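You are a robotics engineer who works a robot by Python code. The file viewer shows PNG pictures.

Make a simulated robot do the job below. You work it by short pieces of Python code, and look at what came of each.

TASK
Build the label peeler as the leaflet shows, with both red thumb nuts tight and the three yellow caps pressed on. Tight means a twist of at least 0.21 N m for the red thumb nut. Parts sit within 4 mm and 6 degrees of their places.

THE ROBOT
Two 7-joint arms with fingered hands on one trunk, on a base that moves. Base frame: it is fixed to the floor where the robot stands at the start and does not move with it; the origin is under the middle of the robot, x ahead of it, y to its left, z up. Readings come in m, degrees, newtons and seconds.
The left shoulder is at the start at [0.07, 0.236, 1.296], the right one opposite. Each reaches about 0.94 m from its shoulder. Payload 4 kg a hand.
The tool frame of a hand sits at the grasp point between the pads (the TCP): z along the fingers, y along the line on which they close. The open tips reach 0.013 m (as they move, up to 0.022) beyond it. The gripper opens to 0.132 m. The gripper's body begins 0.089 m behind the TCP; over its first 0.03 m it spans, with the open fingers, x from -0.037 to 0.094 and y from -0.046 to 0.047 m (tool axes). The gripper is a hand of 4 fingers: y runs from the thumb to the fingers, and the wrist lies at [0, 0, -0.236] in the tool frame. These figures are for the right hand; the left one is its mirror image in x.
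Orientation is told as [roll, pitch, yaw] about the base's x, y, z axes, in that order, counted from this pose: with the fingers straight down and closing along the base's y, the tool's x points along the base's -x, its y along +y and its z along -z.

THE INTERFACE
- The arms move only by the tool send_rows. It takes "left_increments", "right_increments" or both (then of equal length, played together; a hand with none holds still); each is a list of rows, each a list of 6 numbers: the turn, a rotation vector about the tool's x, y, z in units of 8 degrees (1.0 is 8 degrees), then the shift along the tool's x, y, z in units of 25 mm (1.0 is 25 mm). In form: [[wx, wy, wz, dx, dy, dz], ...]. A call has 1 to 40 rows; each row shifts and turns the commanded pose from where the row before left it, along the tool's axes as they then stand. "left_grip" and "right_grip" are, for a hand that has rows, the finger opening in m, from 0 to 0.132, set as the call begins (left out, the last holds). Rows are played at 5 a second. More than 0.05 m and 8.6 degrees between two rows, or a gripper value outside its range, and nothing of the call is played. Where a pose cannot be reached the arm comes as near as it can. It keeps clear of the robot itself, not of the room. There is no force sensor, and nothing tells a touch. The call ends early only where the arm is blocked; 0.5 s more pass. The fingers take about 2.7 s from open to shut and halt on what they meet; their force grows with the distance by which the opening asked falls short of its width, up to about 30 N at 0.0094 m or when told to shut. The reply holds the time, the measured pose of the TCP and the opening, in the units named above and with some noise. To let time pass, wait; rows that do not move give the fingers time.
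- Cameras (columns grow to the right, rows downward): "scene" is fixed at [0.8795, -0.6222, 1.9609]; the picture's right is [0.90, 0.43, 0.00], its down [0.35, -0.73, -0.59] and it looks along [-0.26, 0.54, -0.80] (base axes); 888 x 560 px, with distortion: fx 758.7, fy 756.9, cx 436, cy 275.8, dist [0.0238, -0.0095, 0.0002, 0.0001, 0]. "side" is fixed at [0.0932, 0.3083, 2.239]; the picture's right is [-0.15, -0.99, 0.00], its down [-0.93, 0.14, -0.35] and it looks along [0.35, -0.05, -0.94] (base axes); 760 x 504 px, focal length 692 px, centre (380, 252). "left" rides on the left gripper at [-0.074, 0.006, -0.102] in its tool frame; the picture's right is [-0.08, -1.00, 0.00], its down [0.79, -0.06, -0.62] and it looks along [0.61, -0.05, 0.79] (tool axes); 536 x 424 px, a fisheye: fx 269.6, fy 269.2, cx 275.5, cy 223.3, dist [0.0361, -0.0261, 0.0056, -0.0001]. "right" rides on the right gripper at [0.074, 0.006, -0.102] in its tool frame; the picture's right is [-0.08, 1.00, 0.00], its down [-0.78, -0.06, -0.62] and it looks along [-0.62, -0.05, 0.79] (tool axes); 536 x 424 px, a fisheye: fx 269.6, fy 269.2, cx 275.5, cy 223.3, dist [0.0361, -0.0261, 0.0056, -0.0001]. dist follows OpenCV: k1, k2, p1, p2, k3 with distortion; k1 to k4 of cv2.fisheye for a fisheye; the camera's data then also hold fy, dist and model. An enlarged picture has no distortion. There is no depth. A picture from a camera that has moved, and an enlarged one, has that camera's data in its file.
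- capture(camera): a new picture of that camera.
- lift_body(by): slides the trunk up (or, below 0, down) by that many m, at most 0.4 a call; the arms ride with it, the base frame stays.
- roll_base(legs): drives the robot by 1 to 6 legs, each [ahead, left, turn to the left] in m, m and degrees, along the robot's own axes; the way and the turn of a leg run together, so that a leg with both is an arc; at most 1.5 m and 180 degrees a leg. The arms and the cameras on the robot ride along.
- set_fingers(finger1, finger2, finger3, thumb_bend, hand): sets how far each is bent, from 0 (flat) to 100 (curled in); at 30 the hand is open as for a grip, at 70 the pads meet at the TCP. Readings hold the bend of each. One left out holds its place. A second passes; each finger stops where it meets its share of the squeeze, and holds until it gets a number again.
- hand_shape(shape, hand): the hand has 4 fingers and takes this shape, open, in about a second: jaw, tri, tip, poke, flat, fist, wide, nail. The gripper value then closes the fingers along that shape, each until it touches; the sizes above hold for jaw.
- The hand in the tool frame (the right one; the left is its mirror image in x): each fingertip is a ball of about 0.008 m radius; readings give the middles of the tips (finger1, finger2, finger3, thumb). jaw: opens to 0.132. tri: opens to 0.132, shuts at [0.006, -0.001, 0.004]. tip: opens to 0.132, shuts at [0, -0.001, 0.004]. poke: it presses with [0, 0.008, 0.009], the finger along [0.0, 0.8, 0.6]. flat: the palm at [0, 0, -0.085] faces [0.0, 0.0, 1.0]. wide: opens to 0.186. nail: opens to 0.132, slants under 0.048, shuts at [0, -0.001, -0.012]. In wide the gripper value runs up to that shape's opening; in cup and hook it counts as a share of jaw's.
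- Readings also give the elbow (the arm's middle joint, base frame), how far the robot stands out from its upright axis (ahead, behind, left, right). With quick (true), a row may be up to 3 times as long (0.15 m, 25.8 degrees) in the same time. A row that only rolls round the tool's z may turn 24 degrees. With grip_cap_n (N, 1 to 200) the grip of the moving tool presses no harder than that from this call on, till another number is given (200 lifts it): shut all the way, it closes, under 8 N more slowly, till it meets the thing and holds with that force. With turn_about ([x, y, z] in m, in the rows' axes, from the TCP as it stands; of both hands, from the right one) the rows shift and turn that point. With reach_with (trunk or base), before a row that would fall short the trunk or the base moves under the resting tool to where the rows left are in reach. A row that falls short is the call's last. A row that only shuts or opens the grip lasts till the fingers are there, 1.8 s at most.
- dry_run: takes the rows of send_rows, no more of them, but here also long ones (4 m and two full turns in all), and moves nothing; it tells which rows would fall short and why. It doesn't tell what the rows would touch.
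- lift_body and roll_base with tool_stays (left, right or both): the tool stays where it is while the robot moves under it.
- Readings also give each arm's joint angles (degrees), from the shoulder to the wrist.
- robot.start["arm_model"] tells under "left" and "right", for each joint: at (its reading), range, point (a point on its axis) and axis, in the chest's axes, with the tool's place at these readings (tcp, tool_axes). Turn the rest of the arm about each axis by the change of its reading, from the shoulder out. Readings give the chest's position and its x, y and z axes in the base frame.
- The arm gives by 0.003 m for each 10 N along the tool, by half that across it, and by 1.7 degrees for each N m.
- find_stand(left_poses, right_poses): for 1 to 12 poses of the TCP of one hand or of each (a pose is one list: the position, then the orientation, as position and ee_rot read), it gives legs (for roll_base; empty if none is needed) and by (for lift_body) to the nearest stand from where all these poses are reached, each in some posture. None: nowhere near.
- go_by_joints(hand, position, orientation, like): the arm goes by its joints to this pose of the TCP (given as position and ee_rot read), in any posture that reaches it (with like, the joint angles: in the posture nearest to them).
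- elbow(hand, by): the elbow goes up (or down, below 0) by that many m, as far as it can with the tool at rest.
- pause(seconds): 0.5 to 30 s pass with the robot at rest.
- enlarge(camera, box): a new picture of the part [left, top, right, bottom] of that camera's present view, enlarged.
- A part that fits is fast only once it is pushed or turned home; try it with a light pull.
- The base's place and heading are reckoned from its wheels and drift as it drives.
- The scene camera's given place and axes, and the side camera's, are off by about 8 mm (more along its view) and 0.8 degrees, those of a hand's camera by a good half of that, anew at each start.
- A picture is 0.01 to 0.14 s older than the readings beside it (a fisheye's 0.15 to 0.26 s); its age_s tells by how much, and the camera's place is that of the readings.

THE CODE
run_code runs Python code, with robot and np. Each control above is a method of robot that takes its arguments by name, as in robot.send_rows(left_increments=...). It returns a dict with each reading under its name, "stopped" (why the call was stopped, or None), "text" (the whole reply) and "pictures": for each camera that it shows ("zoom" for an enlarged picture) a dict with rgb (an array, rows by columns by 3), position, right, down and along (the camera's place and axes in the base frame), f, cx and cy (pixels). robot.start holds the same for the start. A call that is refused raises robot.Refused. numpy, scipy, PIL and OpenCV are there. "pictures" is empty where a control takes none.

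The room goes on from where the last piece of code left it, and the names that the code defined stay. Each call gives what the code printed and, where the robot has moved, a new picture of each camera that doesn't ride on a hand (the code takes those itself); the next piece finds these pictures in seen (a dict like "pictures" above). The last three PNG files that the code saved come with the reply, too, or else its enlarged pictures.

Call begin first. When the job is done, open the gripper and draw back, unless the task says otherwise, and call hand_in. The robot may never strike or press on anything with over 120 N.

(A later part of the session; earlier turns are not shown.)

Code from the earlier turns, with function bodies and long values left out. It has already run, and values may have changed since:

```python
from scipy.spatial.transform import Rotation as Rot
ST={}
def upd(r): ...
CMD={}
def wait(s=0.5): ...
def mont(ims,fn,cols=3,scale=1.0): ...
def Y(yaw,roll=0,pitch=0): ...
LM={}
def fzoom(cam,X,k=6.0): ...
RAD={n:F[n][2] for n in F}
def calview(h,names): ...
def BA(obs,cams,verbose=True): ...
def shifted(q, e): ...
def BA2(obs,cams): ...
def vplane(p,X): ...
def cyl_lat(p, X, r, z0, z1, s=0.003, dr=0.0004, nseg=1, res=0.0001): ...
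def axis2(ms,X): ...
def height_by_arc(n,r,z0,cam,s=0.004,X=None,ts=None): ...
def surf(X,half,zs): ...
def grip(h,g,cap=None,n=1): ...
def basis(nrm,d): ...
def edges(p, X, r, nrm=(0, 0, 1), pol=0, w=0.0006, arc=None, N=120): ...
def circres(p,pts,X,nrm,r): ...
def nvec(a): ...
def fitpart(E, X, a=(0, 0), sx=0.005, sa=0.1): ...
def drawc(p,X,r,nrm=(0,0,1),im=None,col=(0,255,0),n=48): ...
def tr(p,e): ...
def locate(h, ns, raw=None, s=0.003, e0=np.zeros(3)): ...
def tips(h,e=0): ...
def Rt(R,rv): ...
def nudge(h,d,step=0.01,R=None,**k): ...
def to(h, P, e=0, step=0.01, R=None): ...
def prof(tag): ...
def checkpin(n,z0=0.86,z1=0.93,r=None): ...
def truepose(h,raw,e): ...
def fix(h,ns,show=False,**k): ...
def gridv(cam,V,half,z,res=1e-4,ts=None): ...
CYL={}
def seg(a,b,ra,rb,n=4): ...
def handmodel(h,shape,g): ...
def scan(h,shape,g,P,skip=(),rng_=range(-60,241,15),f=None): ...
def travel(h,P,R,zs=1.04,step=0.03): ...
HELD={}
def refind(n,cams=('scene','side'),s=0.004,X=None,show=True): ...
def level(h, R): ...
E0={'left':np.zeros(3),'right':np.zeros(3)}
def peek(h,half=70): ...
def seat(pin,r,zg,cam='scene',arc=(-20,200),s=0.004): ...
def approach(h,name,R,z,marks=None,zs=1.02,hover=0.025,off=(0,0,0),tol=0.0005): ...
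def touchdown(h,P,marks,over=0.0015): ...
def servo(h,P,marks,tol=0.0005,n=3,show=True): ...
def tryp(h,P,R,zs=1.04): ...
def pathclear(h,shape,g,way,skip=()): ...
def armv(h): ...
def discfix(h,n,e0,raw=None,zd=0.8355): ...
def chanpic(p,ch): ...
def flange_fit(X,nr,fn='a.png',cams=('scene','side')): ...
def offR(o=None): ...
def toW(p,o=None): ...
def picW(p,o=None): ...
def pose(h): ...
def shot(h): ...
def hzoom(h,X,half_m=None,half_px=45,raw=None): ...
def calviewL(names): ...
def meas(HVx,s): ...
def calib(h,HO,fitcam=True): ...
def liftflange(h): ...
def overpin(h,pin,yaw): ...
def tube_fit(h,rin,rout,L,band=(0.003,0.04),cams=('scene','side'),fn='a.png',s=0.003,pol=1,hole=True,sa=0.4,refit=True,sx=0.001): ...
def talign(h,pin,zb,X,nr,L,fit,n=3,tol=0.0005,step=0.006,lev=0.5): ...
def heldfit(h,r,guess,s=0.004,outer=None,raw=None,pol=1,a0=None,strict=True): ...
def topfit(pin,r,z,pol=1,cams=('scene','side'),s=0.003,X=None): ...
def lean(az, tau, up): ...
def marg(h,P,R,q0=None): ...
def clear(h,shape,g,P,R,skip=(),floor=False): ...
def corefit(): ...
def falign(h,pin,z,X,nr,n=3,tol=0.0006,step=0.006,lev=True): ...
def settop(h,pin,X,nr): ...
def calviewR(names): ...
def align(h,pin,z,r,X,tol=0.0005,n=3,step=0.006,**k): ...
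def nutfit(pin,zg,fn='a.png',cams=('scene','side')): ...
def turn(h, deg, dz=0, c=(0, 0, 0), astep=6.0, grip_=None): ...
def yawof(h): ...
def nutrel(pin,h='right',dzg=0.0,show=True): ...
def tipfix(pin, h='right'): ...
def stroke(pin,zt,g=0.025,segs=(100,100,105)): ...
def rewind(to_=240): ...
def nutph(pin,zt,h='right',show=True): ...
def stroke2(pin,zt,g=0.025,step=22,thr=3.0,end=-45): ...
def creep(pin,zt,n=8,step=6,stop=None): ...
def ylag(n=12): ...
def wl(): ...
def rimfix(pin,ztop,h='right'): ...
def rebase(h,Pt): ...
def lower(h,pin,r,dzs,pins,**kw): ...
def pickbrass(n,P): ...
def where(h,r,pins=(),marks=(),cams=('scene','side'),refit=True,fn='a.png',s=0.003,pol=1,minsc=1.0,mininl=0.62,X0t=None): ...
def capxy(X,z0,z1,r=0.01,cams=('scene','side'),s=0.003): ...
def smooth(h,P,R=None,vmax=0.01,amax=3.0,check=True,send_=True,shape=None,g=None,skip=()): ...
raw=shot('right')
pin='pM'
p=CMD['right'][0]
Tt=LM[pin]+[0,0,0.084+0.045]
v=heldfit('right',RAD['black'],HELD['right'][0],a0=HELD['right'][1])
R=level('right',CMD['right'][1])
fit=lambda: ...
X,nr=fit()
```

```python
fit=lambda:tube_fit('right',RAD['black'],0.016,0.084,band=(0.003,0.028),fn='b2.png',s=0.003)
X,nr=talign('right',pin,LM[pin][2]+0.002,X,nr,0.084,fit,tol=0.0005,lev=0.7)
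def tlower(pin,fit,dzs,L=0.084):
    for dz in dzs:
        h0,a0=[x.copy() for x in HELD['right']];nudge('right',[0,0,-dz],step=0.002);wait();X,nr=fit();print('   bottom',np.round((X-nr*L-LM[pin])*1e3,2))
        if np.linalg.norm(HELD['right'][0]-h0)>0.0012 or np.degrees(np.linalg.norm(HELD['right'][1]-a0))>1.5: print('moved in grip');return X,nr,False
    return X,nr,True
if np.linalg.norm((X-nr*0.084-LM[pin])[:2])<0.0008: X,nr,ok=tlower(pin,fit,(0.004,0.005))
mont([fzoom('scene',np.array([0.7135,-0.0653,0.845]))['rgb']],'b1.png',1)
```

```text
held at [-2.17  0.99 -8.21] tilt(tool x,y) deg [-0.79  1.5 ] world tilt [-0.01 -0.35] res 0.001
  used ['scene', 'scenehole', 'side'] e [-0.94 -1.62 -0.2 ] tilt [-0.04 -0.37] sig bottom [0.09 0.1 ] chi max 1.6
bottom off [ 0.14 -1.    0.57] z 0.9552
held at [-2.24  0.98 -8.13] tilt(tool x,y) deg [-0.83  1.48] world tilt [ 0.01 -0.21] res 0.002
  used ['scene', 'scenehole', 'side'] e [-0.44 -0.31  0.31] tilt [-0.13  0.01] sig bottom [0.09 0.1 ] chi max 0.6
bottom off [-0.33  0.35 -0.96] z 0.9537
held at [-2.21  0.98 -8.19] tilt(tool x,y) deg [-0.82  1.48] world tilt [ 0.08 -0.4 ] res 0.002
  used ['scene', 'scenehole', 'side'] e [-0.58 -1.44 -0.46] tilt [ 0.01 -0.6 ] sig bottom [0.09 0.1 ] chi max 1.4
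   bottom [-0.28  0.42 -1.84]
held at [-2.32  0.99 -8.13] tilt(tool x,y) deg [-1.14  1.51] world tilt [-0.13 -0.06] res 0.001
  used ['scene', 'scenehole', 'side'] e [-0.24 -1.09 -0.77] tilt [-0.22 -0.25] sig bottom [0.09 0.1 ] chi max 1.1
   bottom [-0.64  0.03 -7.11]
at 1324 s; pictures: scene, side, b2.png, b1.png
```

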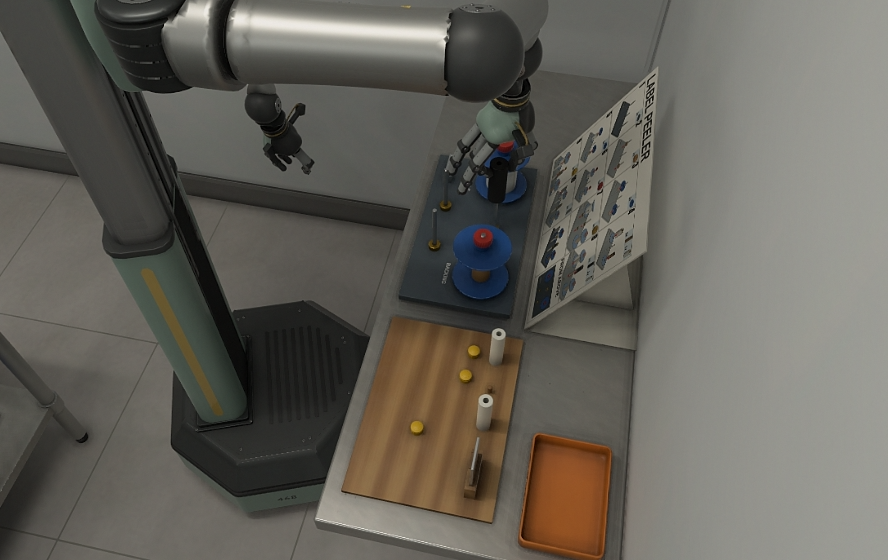

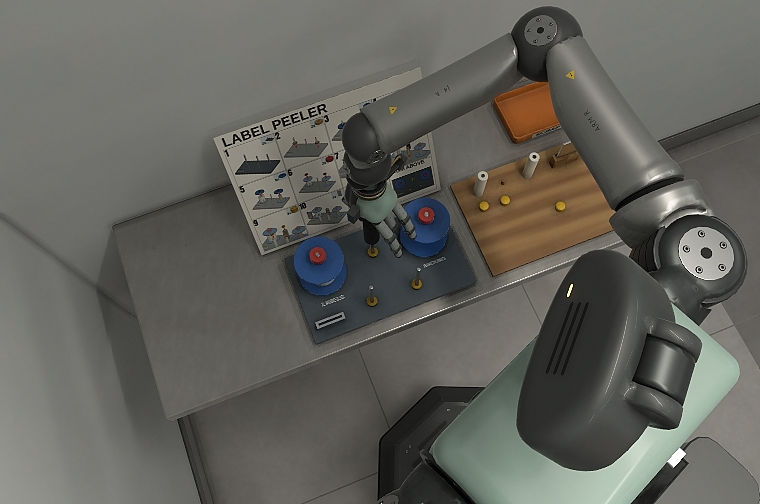

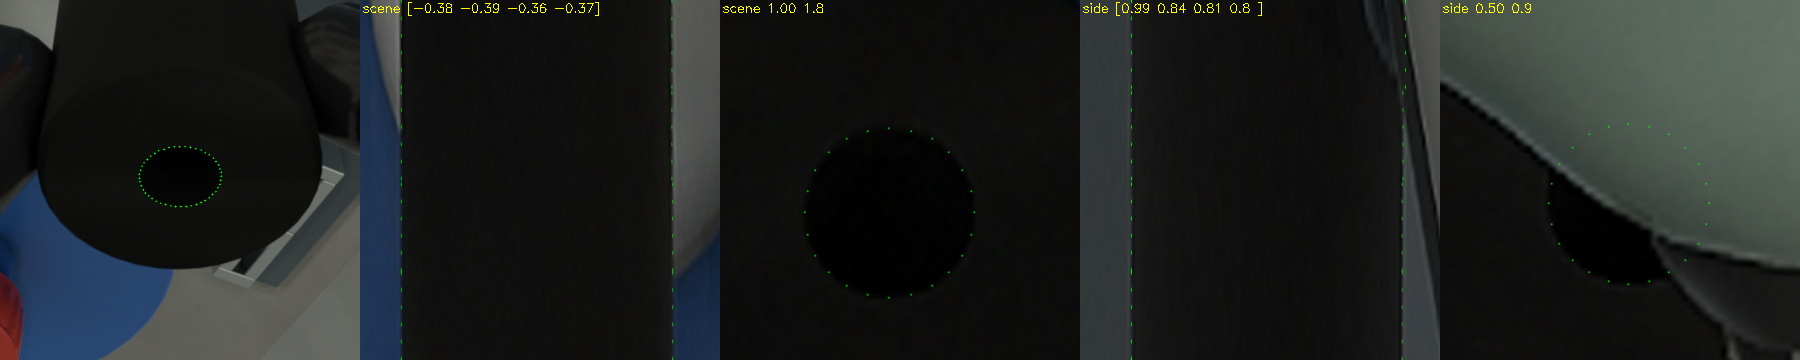

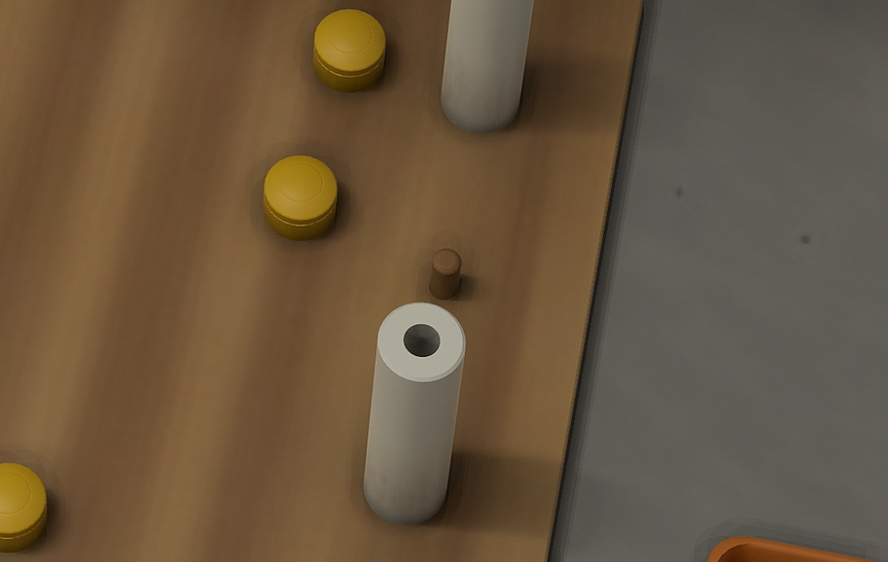

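```python
CYL['pegK']=(np.array([0.7135,-0.0653]),0.004,0.8413,0.862)
fit2=lambda:where('right',RAD['black'],cams=('scene',),pins=[('pL',0.93,0.948),('pR',0.865,0.885)],minsc=0.5,fn='b2.png')
for dz in(0.035,0.035):
    smooth('right',CMD['right'][0]+[0.0003,0,-dz],vmax=0.005,shape='tip',g=0.044,skip=('pM',));wait();X,nr=fit2();print(np.round((X-LM[pin])*1e3,2),'top z %.4f'%X[2])
    if abs(HELD['right'][0][2]+0.0082)>0.002: break
else:
    smooth('right',CMD['right'][0]+[0,0,0.9445-X[2]],vmax=0.003,shape='tip',g=0.044,skip=('pM',));wait();print(pose('right')[0])
mont([shot('right')['rgb'],peek('right',90)['rgb']],'b1.png',2)
```

```text
min clearance (42.4, 'pR')
held at [-2.56  0.97 -7.95] tilt(tool x,y) deg [-1.3   1.48] world tilt [-0.32  0.11] res 0.001
  used ['pR', 'prior', 'scene'] e [-1.42 -0.44 -0.63] rot [ 0.04  0.01 -0.03] sig [0.18 0.45 0.51] chi [-0.1  0.1 -0.1]
[-0.72  0.27 41.32] top z 0.9940
min clearance (14.6, 'pR')
held at [-2.93  0.81 -7.69] tilt(tool x,y) deg [-0.29  1.43] world tilt [ 0.51 -0.7 ] res 0.023
Traceback (most recent call last):
  File "code152", line 4, in <module>
    smooth('right',CMD['right'][0]+[0.0003,0,-dz],vmax=0.005,shape='tip',g=0.044,skip=('pM',));wait();X,nr=fit2();print(np.round((X-LM[pin])*1e3,2),'top z %.4f'%X[2])
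                                                                                                           ~~~~^^
  File "code152", line 2, in <lambda>
    fit2=lambda:where('right',RAD['black'],cams=('scene',),pins=[('pL',0.93,0.948),('pR',0.865,0.885)],minsc=0.5,fn='b2.png')
                ~~~~~^^^^^^^^^^^^^^^^^^^^^^^^^^^^^^^^^^^^^^^^^^^^^^^^^^^^^^^^^^^^^^^^^^^^^^^^^^^^^^^^^^^^^^^^^^^^^^^^^^^^^^^^
  File "code135", line 3, in where
    if refit: vis.append(cv2.resize(heldfit(h,r,HELD[h][0],s=0.002,raw=raw,a0=HELD[h][1],pol=pol),(300,300)))
                                    ~~~~~~~^^^^^^^^^^^^^^^^^^^^^^^^^^^^^^^^^^^^^^^^^^^^^^^^^^^^^^
  File "code65", line 18, in heldfit
    if m>0.02 and strict: mont([vis],'fail.png');raise RuntimeError('bad held fit')
                                                 ^^^^^^^^^^^^^^^^^^^^^^^^^^^^^^^^^^
RuntimeError: bad held fit
at 1330 s; pictures: scene, side, b2.png, fail.png
```

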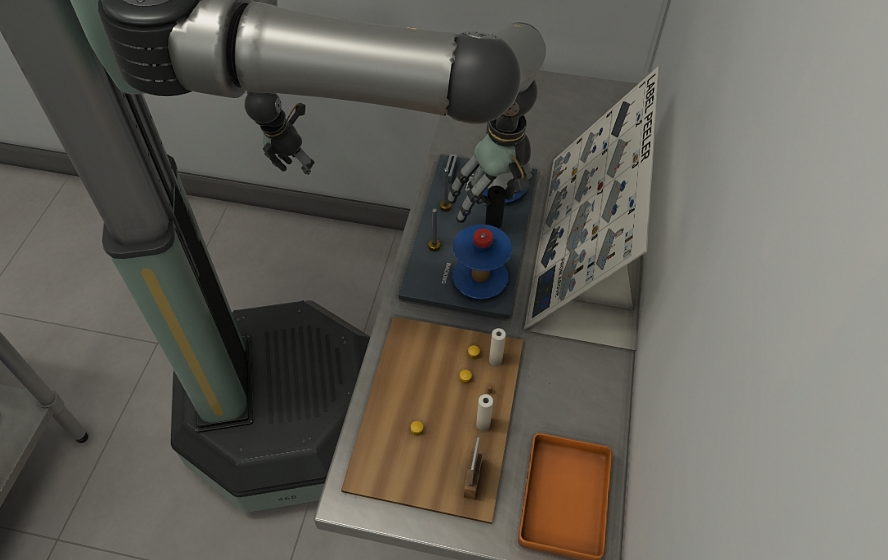

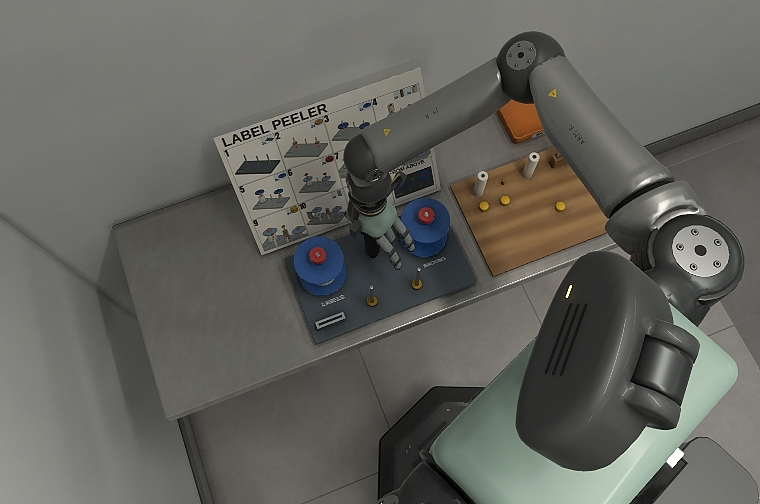

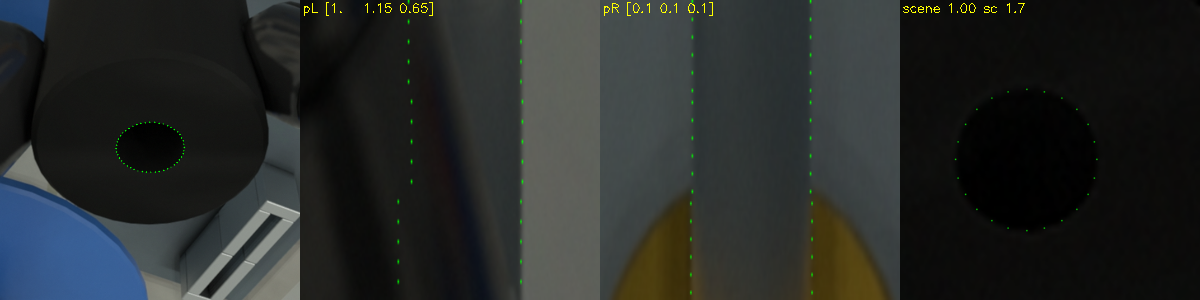

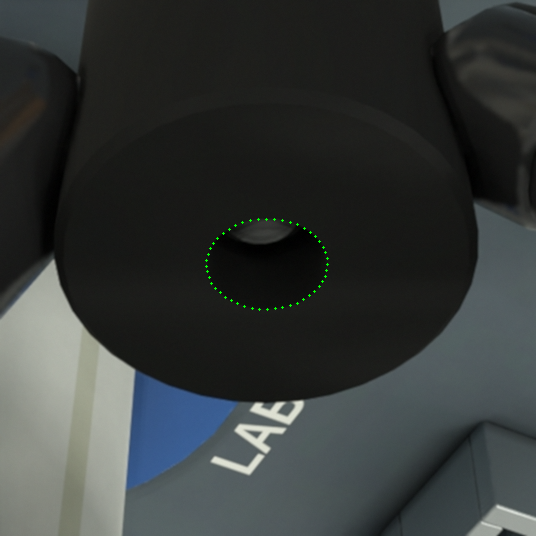

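```python
smooth('right',CMD['right'][0]+[0,0,-0.0145],vmax=0.003,shape='tip',g=0.044,skip=('pM',));wait();print(pose('right')[0])
a=peek('right',90)['rgb'];grip('right',0.044,n=2);wait();b=peek('right',90)['rgb']
smooth('right',CMD['right'][0]+[0,0,0.085],vmax=0.015);wait()
CYL['rolM']=(LM['pM'][:2],0.016,0.8595,0.9435)
mont([a,b],'b1.png',2)
grip('right',0.036)
_,P=approach('right','white1',Y(90),0.914,zs=1.02,hover=0.035)
raw=shot('right');mont([raw['rgb'],hzoom('right',LM['white1'],half_px=110,raw=raw)['rgb']],'b2.png',2)
```

```text
min clearance (11.1, 'pR')
[0.6006 0.2482 0.9377]
  off mm [0.71 0.41 0.38] true-cmd [-1.2 -0.8 -0.6]
  off mm [-0.45  0.01  0.43] true-cmd [-1.6 -0.8 -0.2]
at 1345 s; pictures: scene, side, b1.png, b2.png
```

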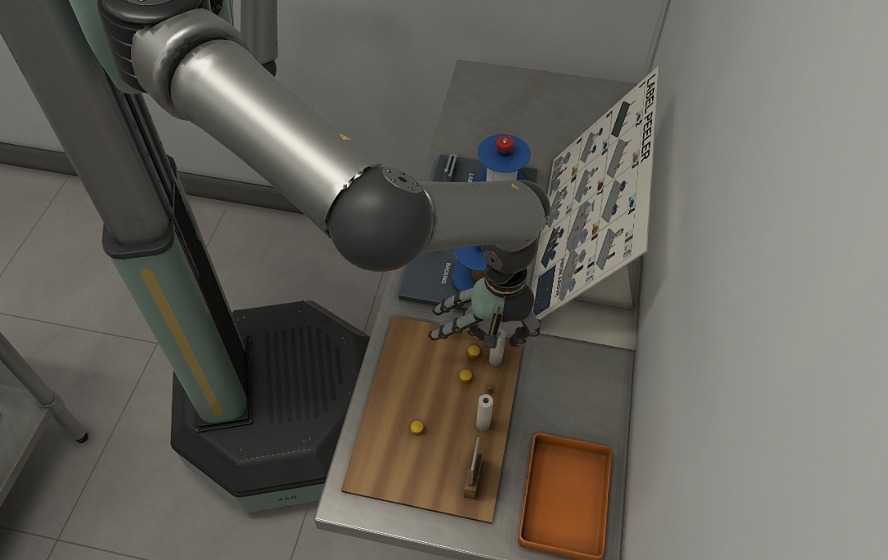

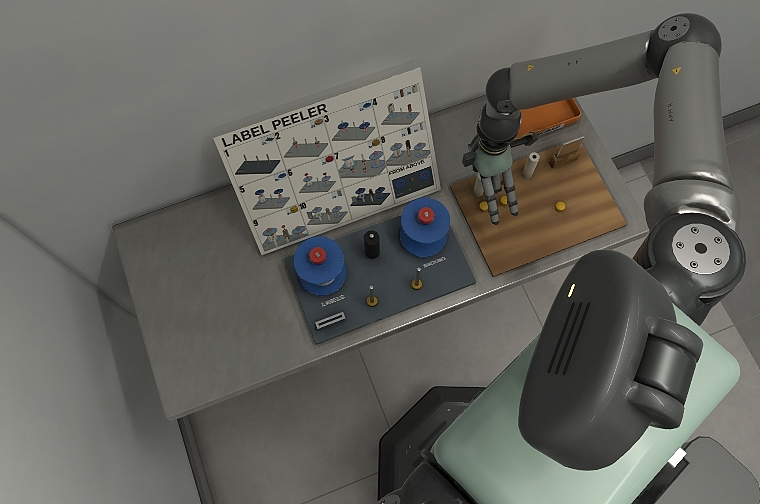

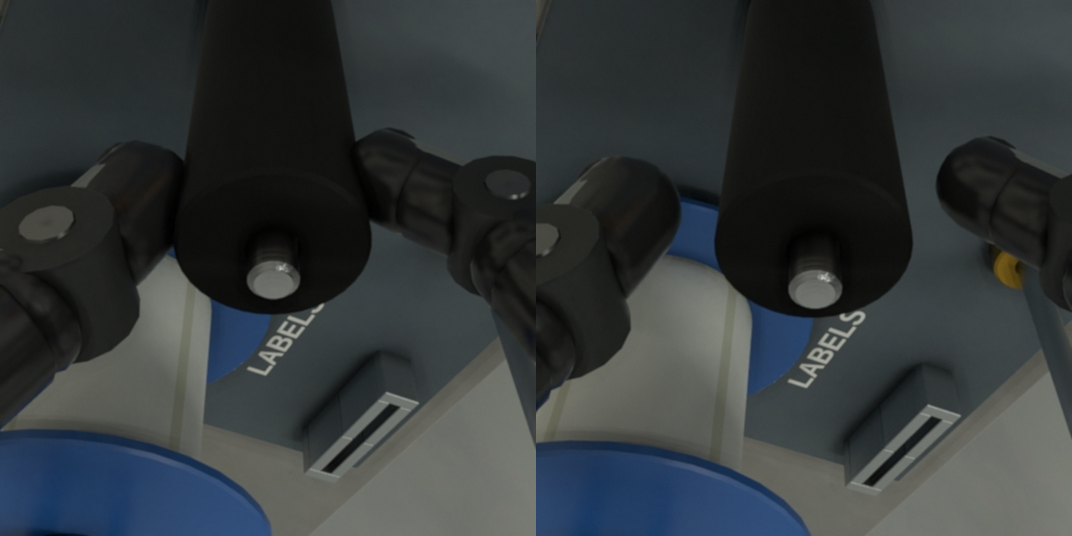

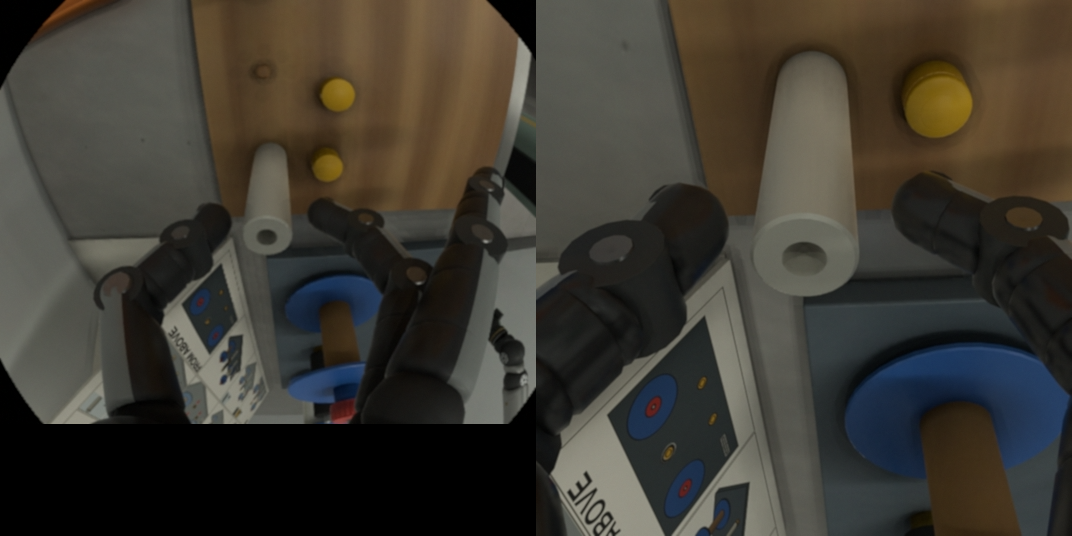

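```python
def pickroll(n):
    grip('right',0.025,n=2);wait();grip('right',0.011,n=3);wait();print(ST['right_finger_gap'],ST['right_fingertips'])
    v0=heldfit('right',RAD[n],(0,0,-0.008),strict=False)
    smooth('right',CMD['right'][0]+[0,0,0.028],vmax=0.004);wait()
    v=heldfit('right',RAD[n],HELD['right'][0],strict=False);print(ST['right_finger_gap'])
    mont([v0,v,peek('right',110)['rgb']],'b1.png',3,0.8);CYL[n]=(LM[n][:2],0.004,0.8413,0.862)
pickroll('white1')
```

```text
0.0171 [[0.0227, 0.0819, 0.0016], [-0.0002, 0.0159, 0.0055], [-0.0228, 0.0876, 0.0003], [0.0005, -0.0183, 0.0027]]
held at [-1.34  0.64 -7.84] tilt(tool x,y) deg [0.43 1.17] world tilt [-1.07 -0.71] res 0.022
held at [-1.1   0.65 -8.03] tilt(tool x,y) deg [0.09 1.4 ] world tilt [-1.38 -0.43] res 0.003
0.0167
at 1352 s; pictures: scene, side, b1.png
```

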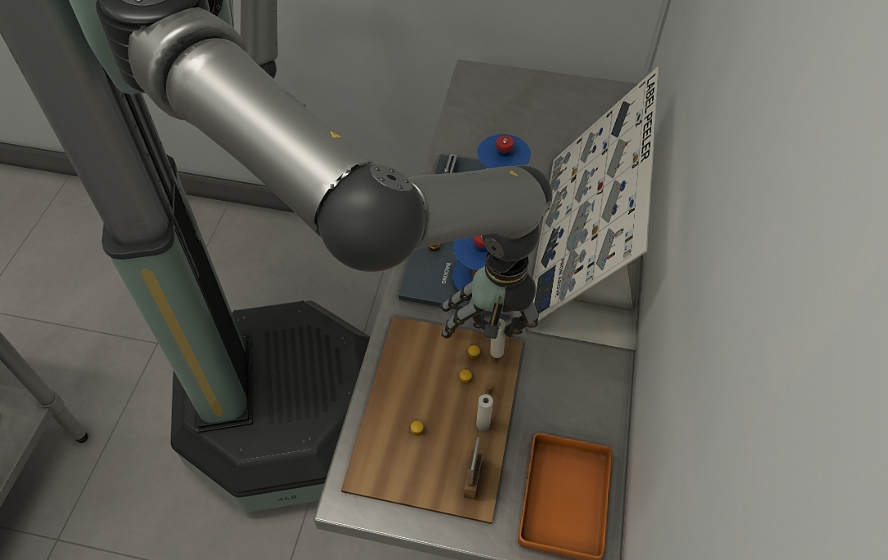

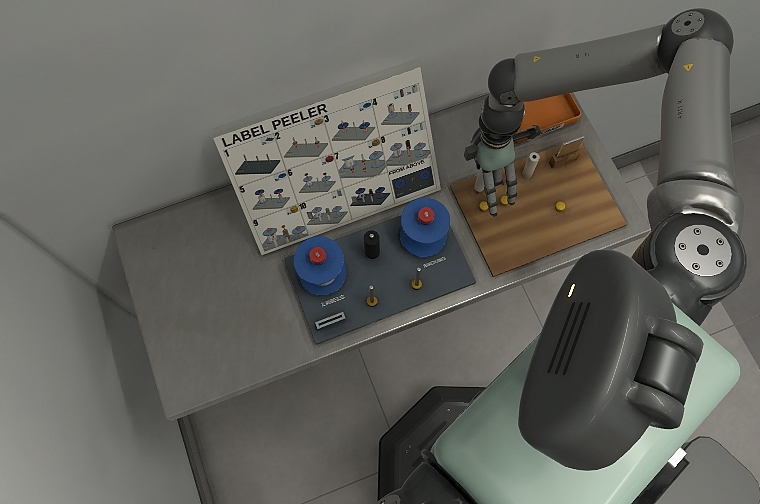

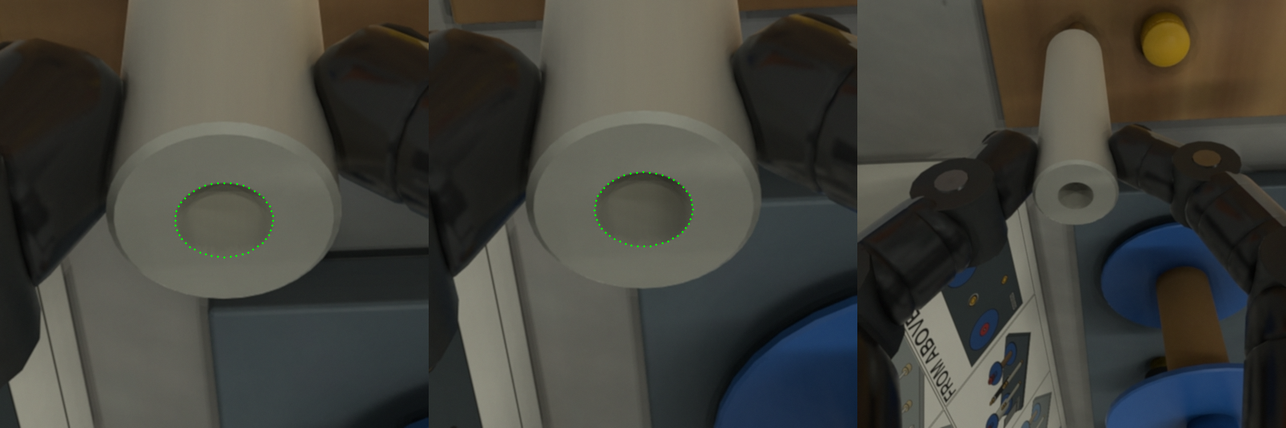

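```python
pin='pL';scan('right','tip',0.034,np.r_[LM[pin][:2],0.935],skip=(pin,),rng_=range(60,170,10))
def toroll(n,pin,yaw):
    p=CMD['right'][0];smooth('right',np.r_[p[:2],1.075],vmax=0.012)
    R=level('right',Y(yaw));Tt=LM[pin]+[0,0,0.084+0.045]
    smooth('right',Tt-R@HELD['right'][0],R,vmax=0.012,shape='tip',g=0.027);wait()
    v=heldfit('right',RAD[n],HELD['right'][0],a0=HELD['right'][1]);R=level('right',CMD['right'][1])
    smooth('right',LM[pin]+[0,0,0.084+0.012]-R@HELD['right'][0],R,vmax=0.008);wait()
toroll('white1',pin,130)
fit=lambda:tube_fit('right',RAD['white1'],0.011,0.084,band=(0.003,0.03),fn='b2.png',s=0.004)
X,nr=fit();print((X-nr*0.084-LM[pin])*1e3)
```

```text
60: 44.7 rolM | 70: 44.3 rolM | 80: 40.6 topL | 90: 35.2 topL | 100: 30.8 topL | 110: 27.6 topL | 120: 25.8 topL | 130: 25.5 topL | 140: 26.8 topL | 150: 12.2 pR | 160: -3.6 pR
min clearance (83.4, 'sB')
held at [-1.09  0.71 -8.16] tilt(tool x,y) deg [-0.17  1.62] world tilt [-0.33 -0.32] res 0.001
held at [-1.71  0.22 -8.27] tilt(tool x,y) deg [-0.19  0.85] world tilt [0.1  0.46] res 0.001
  used ['scene', 'scenehole', 'side'] e [-0.88 -0.33  0.1 ] tilt [-0.05  0.59] sig bottom [0.09 0.1 ] chi max 0.9
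[-1.2748 -2.435  11.6387]
at 1365 s; pictures: scene, side, b2.png
```

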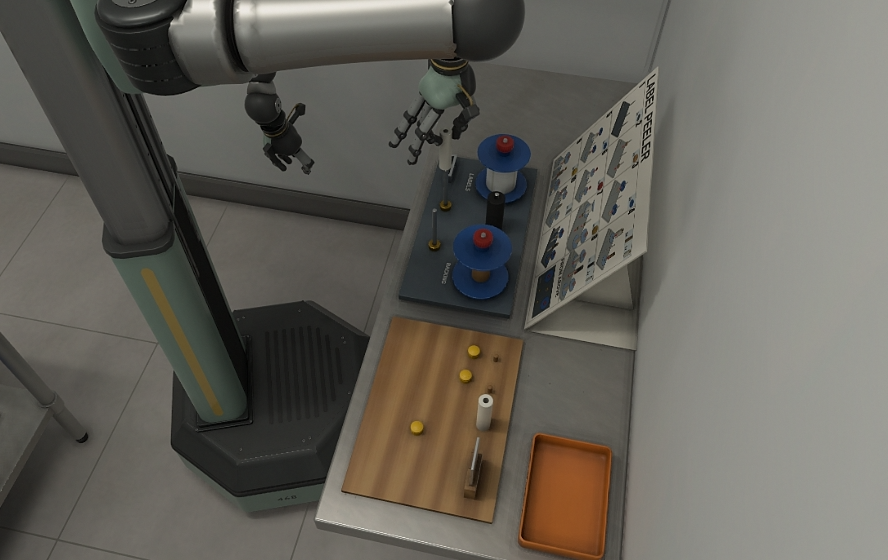

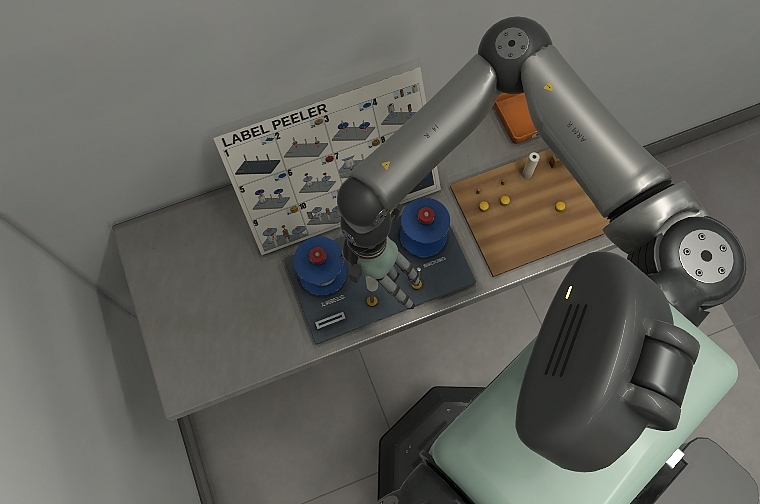

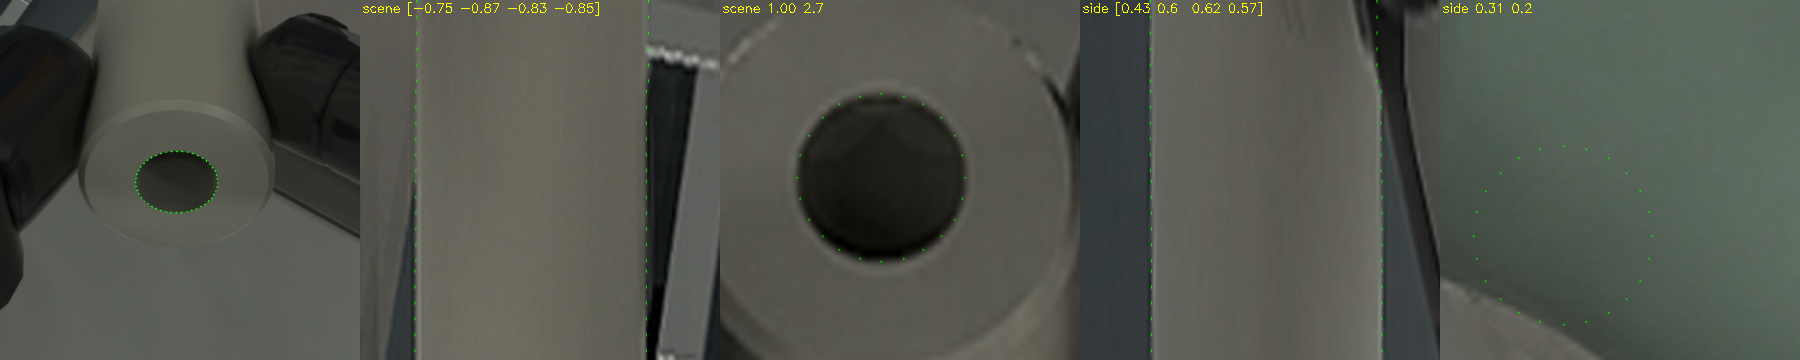

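```python
fit=lambda:tube_fit('right',RAD['white1'],0.011,0.084,band=(0.003,0.026),fn='b2.png',s=0.003)
X,nr=talign('right',pin,LM[pin][2]+0.002,X,nr,0.084,fit,tol=0.0005,lev=0.7)
if np.linalg.norm((X-nr*0.084-LM[pin])[:2])<0.0008: X,nr,ok=tlower(pin,fit,(0.004,0.005))
```

```text
held at [-1.64  0.26 -8.41] tilt(tool x,y) deg [-0.24  0.88] world tilt [0.33 0.67] res 0.001
  used ['scene', 'scenehole', 'side'] e [-1.32 -0.58 -1.05] tilt [0.32 0.88] sig bottom [0.09 0.1 ] chi max 1.9
bottom off [-0.15 -0.24 -0.25] z 0.9540
held at [-1.61  0.27 -8.39] tilt(tool x,y) deg [0.07 0.94] world tilt [0.59 0.38] res 0.001
  used ['scene', 'scenehole', 'side'] e [-1.04 -0.46  0.12] tilt [0.49 0.5 ] sig bottom [0.09 0.1 ] chi max 1.0
   bottom [-0.42 -0.54 -2.62]
held at [-1.6   0.26 -8.46] tilt(tool x,y) deg [-0.27  0.86] world tilt [0.36 0.72] res 0.003
  used ['scene', 'scenehole', 'side'] e [-1.13 -1.41 -0.92] tilt [0.34 0.94] sig bottom [0.09 0.09] chi max 1.4
   bottom [-0.72 -0.31 -7.65]
at 1369 s; pictures: scene, side, b2.png
```

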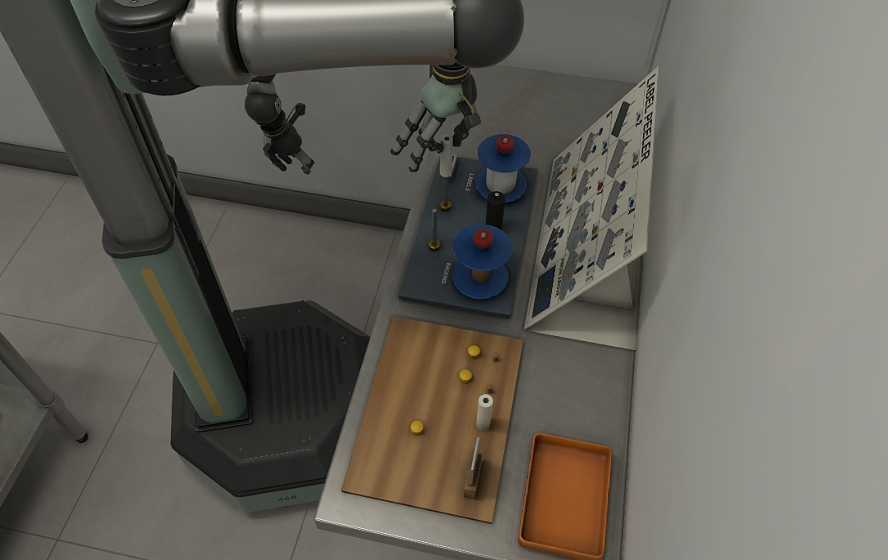

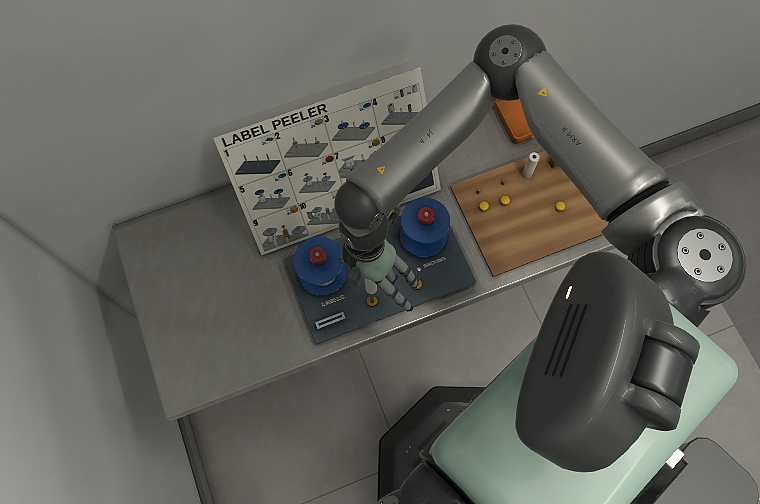

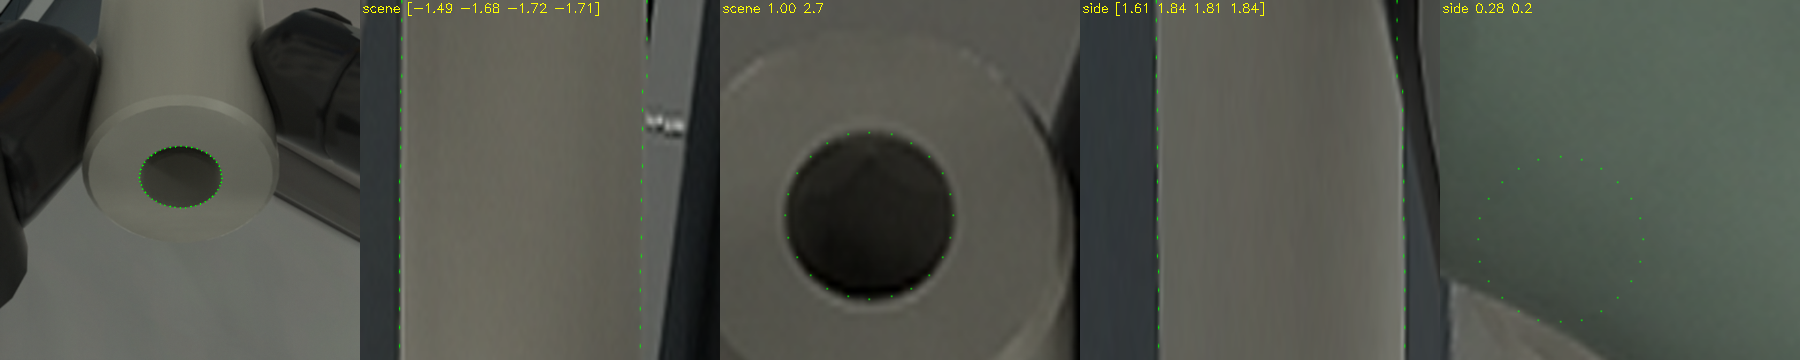

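```python
def slideroll(n,pin,X,nr):
    p,R=CMD['right'];dR=Rot.from_rotvec(np.cross(nr,[0,0,1.])).as_matrix();Xn=p+dR@(X-p)
    smooth('right',p+np.r_[(LM[pin]-Xn)[:2],-0.01],dR@R,vmax=0.003,check=False);wait()
    smooth('right',CMD['right'][0]+[0,0,-0.035],vmax=0.005,shape='tip',g=0.034,skip=(pin,));wait()
    h0=HELD['right'][0].copy();X,nr=where('right',RAD[n],cams=('scene',),minsc=0.5,fn='b2.png');print(np.round((X-LM[pin])*1e3,2),'top z %.4f'%X[2])
    if abs(HELD['right'][0][2]-h0[2])>0.002: print('slipped');return
    smooth('right',CMD['right'][0]+[0,0,0.9447-X[2]],vmax=0.005,shape='tip',g=0.034,skip=(pin,));wait();print(pose('right')[0])
    a=peek('right',90)['rgb'];grip('right',0.036,n=2);wait();b=peek('right',90)['rgb']
    smooth('right',CMD['right'][0]+[0,0,0.085],vmax=0.015);wait();CYL['rol'+pin[1]]=(LM[pin][:2],0.011,0.8595,0.9435);mont([a,b],'b1.png',2)
slideroll('white1','pL',X,nr)
```

```text
min clearance (41.6, 'topL')
held at [-1.77  0.84 -8.2 ] tilt(tool x,y) deg [-0.63  0.96] world tilt [-0.5  -0.17] res 0.002
  used ['prior', 'scene'] e [-1.6  -0.84 -0.16] rot [0. 0. 0.] sig [0.35 0.79 0.85] chi [ 0.1 -0. ]
[-0.43  0.29 31.92] top z 0.9841
min clearance (23.7, 'topL')
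[0.4942 0.267  0.9384]
at 1383 s; pictures: scene, side, b2.png, b1.png
```

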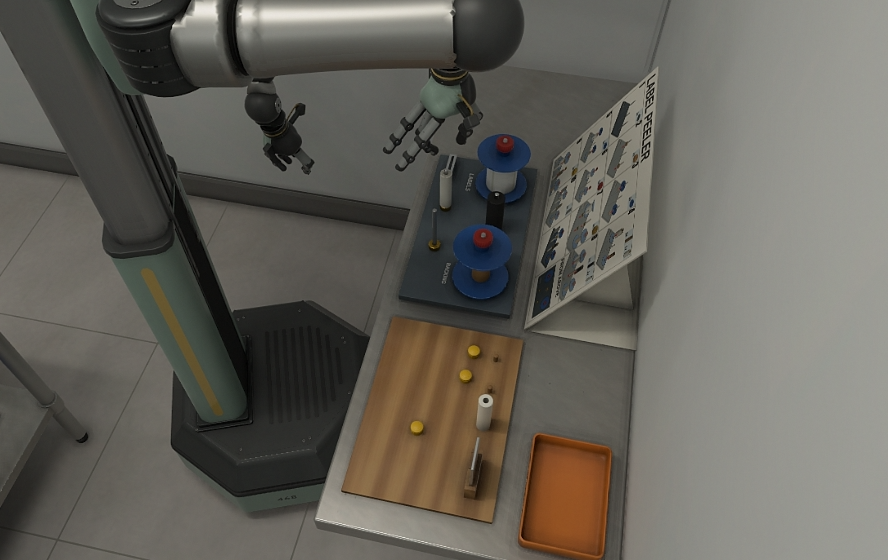

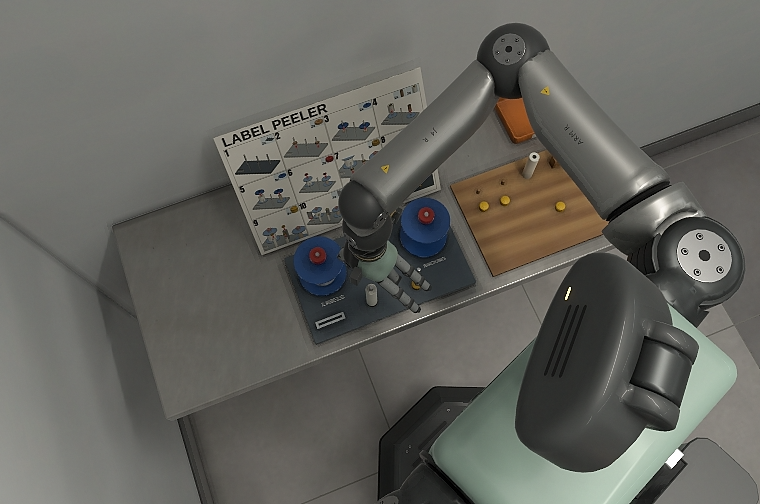

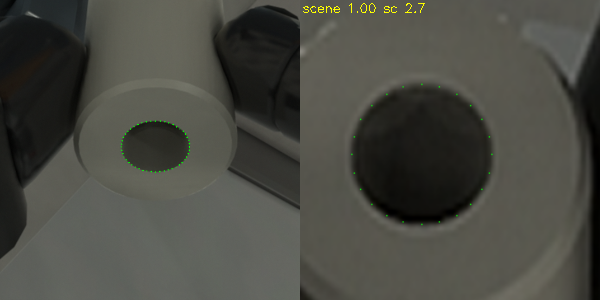

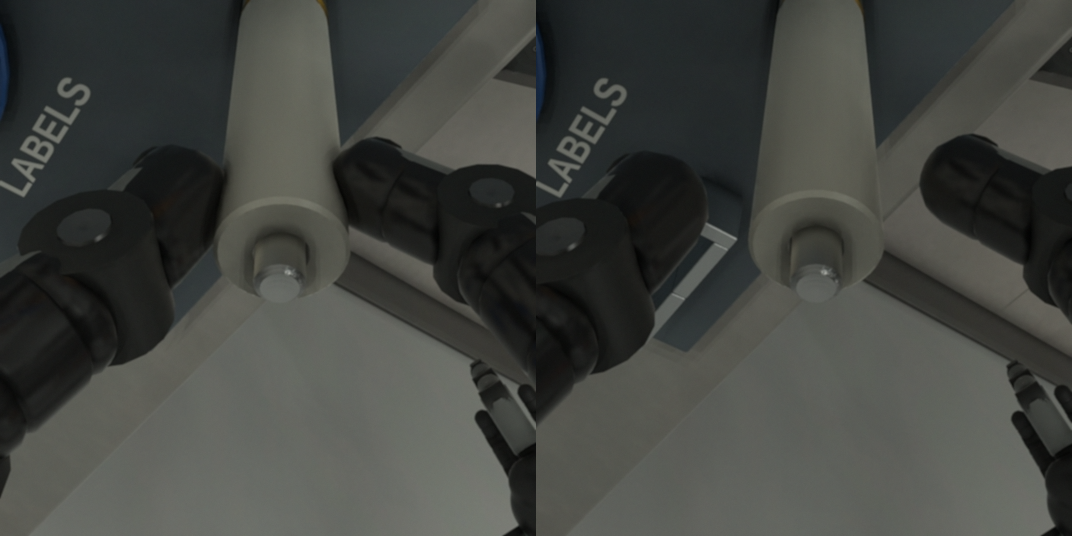

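```python
_,P=approach('right','white2',Y(90),0.914,zs=1.02,hover=0.035)
raw=shot('right');mont([raw['rgb'],hzoom('right',LM['white2'],half_px=110,raw=raw)['rgb']],'b2.png',2)
scan('right','tip',0.036,np.r_[LM['pR'][:2],0.935],skip=('pR',),rng_=range(60,170,10))
```

```text
off mm [ 0.92 -0.23  0.43] true-cmd [-1.9 -1.3 -3.1]
  off mm [-0.23 -0.07  0.5 ] true-cmd [-2.2 -1.4 -2.6]
60: 14.8 topB | 70: 15.8 topB | 80: 18.2 topB | 90: 21.9 topB | 100: 26.5 topB | 110: 31.9 topB | 120: 37.8 topB | 130: 43.9 topB | 140: 49.6 topB | 150: 48.3 rolL | 160: 44.2 rolL
at 1391 s; pictures: scene, side, b2.png
```

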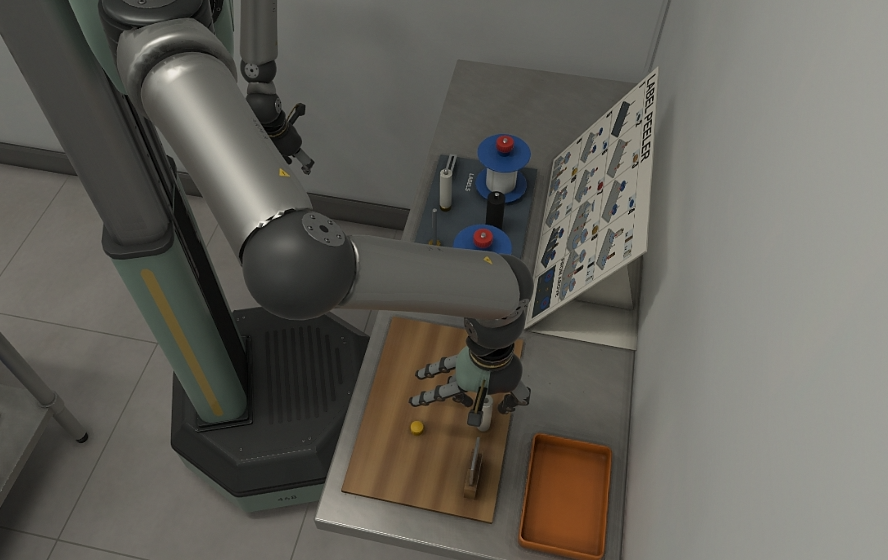

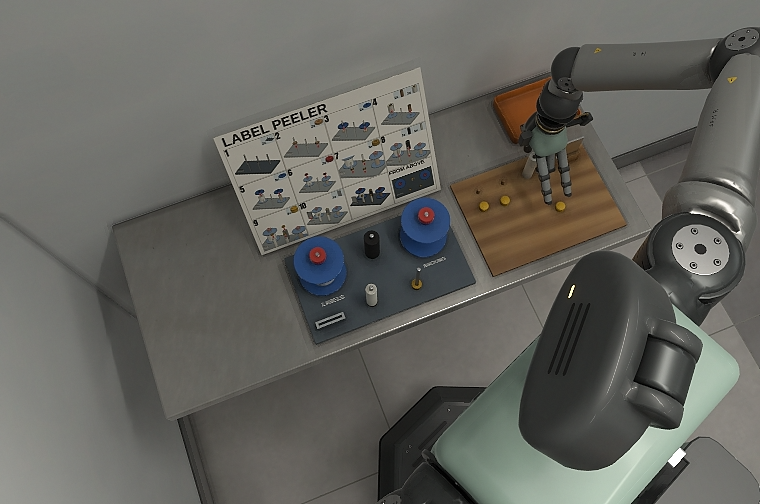

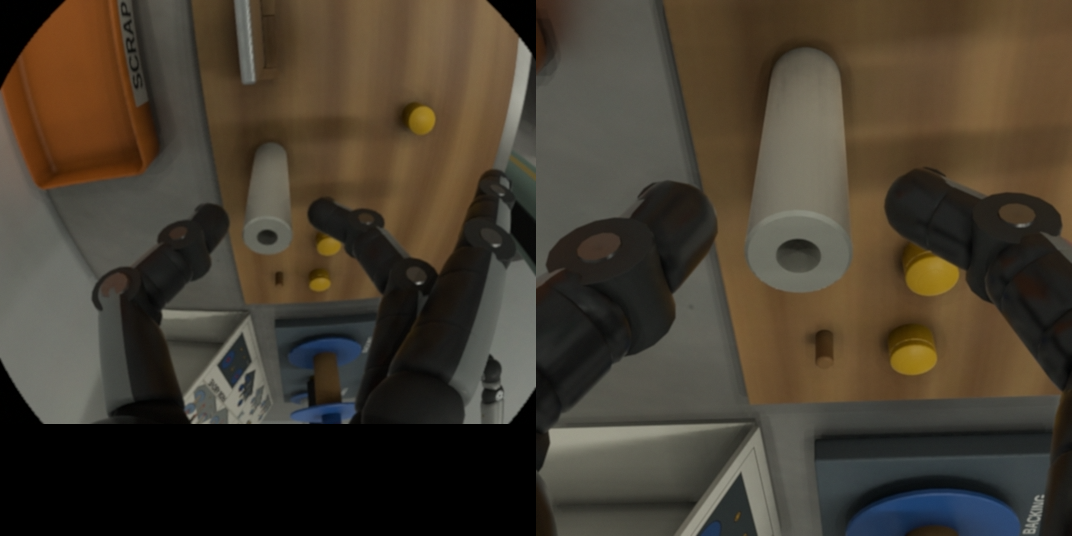

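```python
pickroll('white2')
assert abs(HELD['right'][0][2]+0.008)<0.002
pin='pR';toroll('white2',pin,130)
fit=lambda:tube_fit('right',RAD['white2'],0.011,0.084,band=(0.003,0.026),fn='b2.png',s=0.004)
X,nr=fit();print((X-nr*0.084-LM[pin])*1e3)
```

```text
0.0167 [[0.0231, 0.083, 0.0009], [0.0001, 0.0159, 0.0044], [-0.0226, 0.0881, 0.0], [-0.0003, -0.0157, 0.003]]
held at [-2.36  1.51 -8.65] tilt(tool x,y) deg [-1.15  1.57] world tilt [-1.85  0.45] res 0.001
held at [-2.45  1.69 -8.63] tilt(tool x,y) deg [-0.47  2.37] world tilt [-2.39 -0.36] res 0.002
0.0166
min clearance (88.2, 'sB')
held at [-2.66  0.77 -8.21] tilt(tool x,y) deg [-0.99  1.69] world tilt [0.3  0.65] res 0.000
held at [-2.69  0.76 -8.2 ] tilt(tool x,y) deg [-1.01  1.67] world tilt [ 0.42 -0.09] res 0.001
  used ['scene', 'scenehole', 'side'] e [-2.01 -0.89  0.31] tilt [ 0.23 -0.1 ] sig bottom [0.1  0.11] chi max 2.0
[-1.7352 -1.1845 11.6604]
at 1412 s; pictures: scene, side, b1.png, b2.png
```

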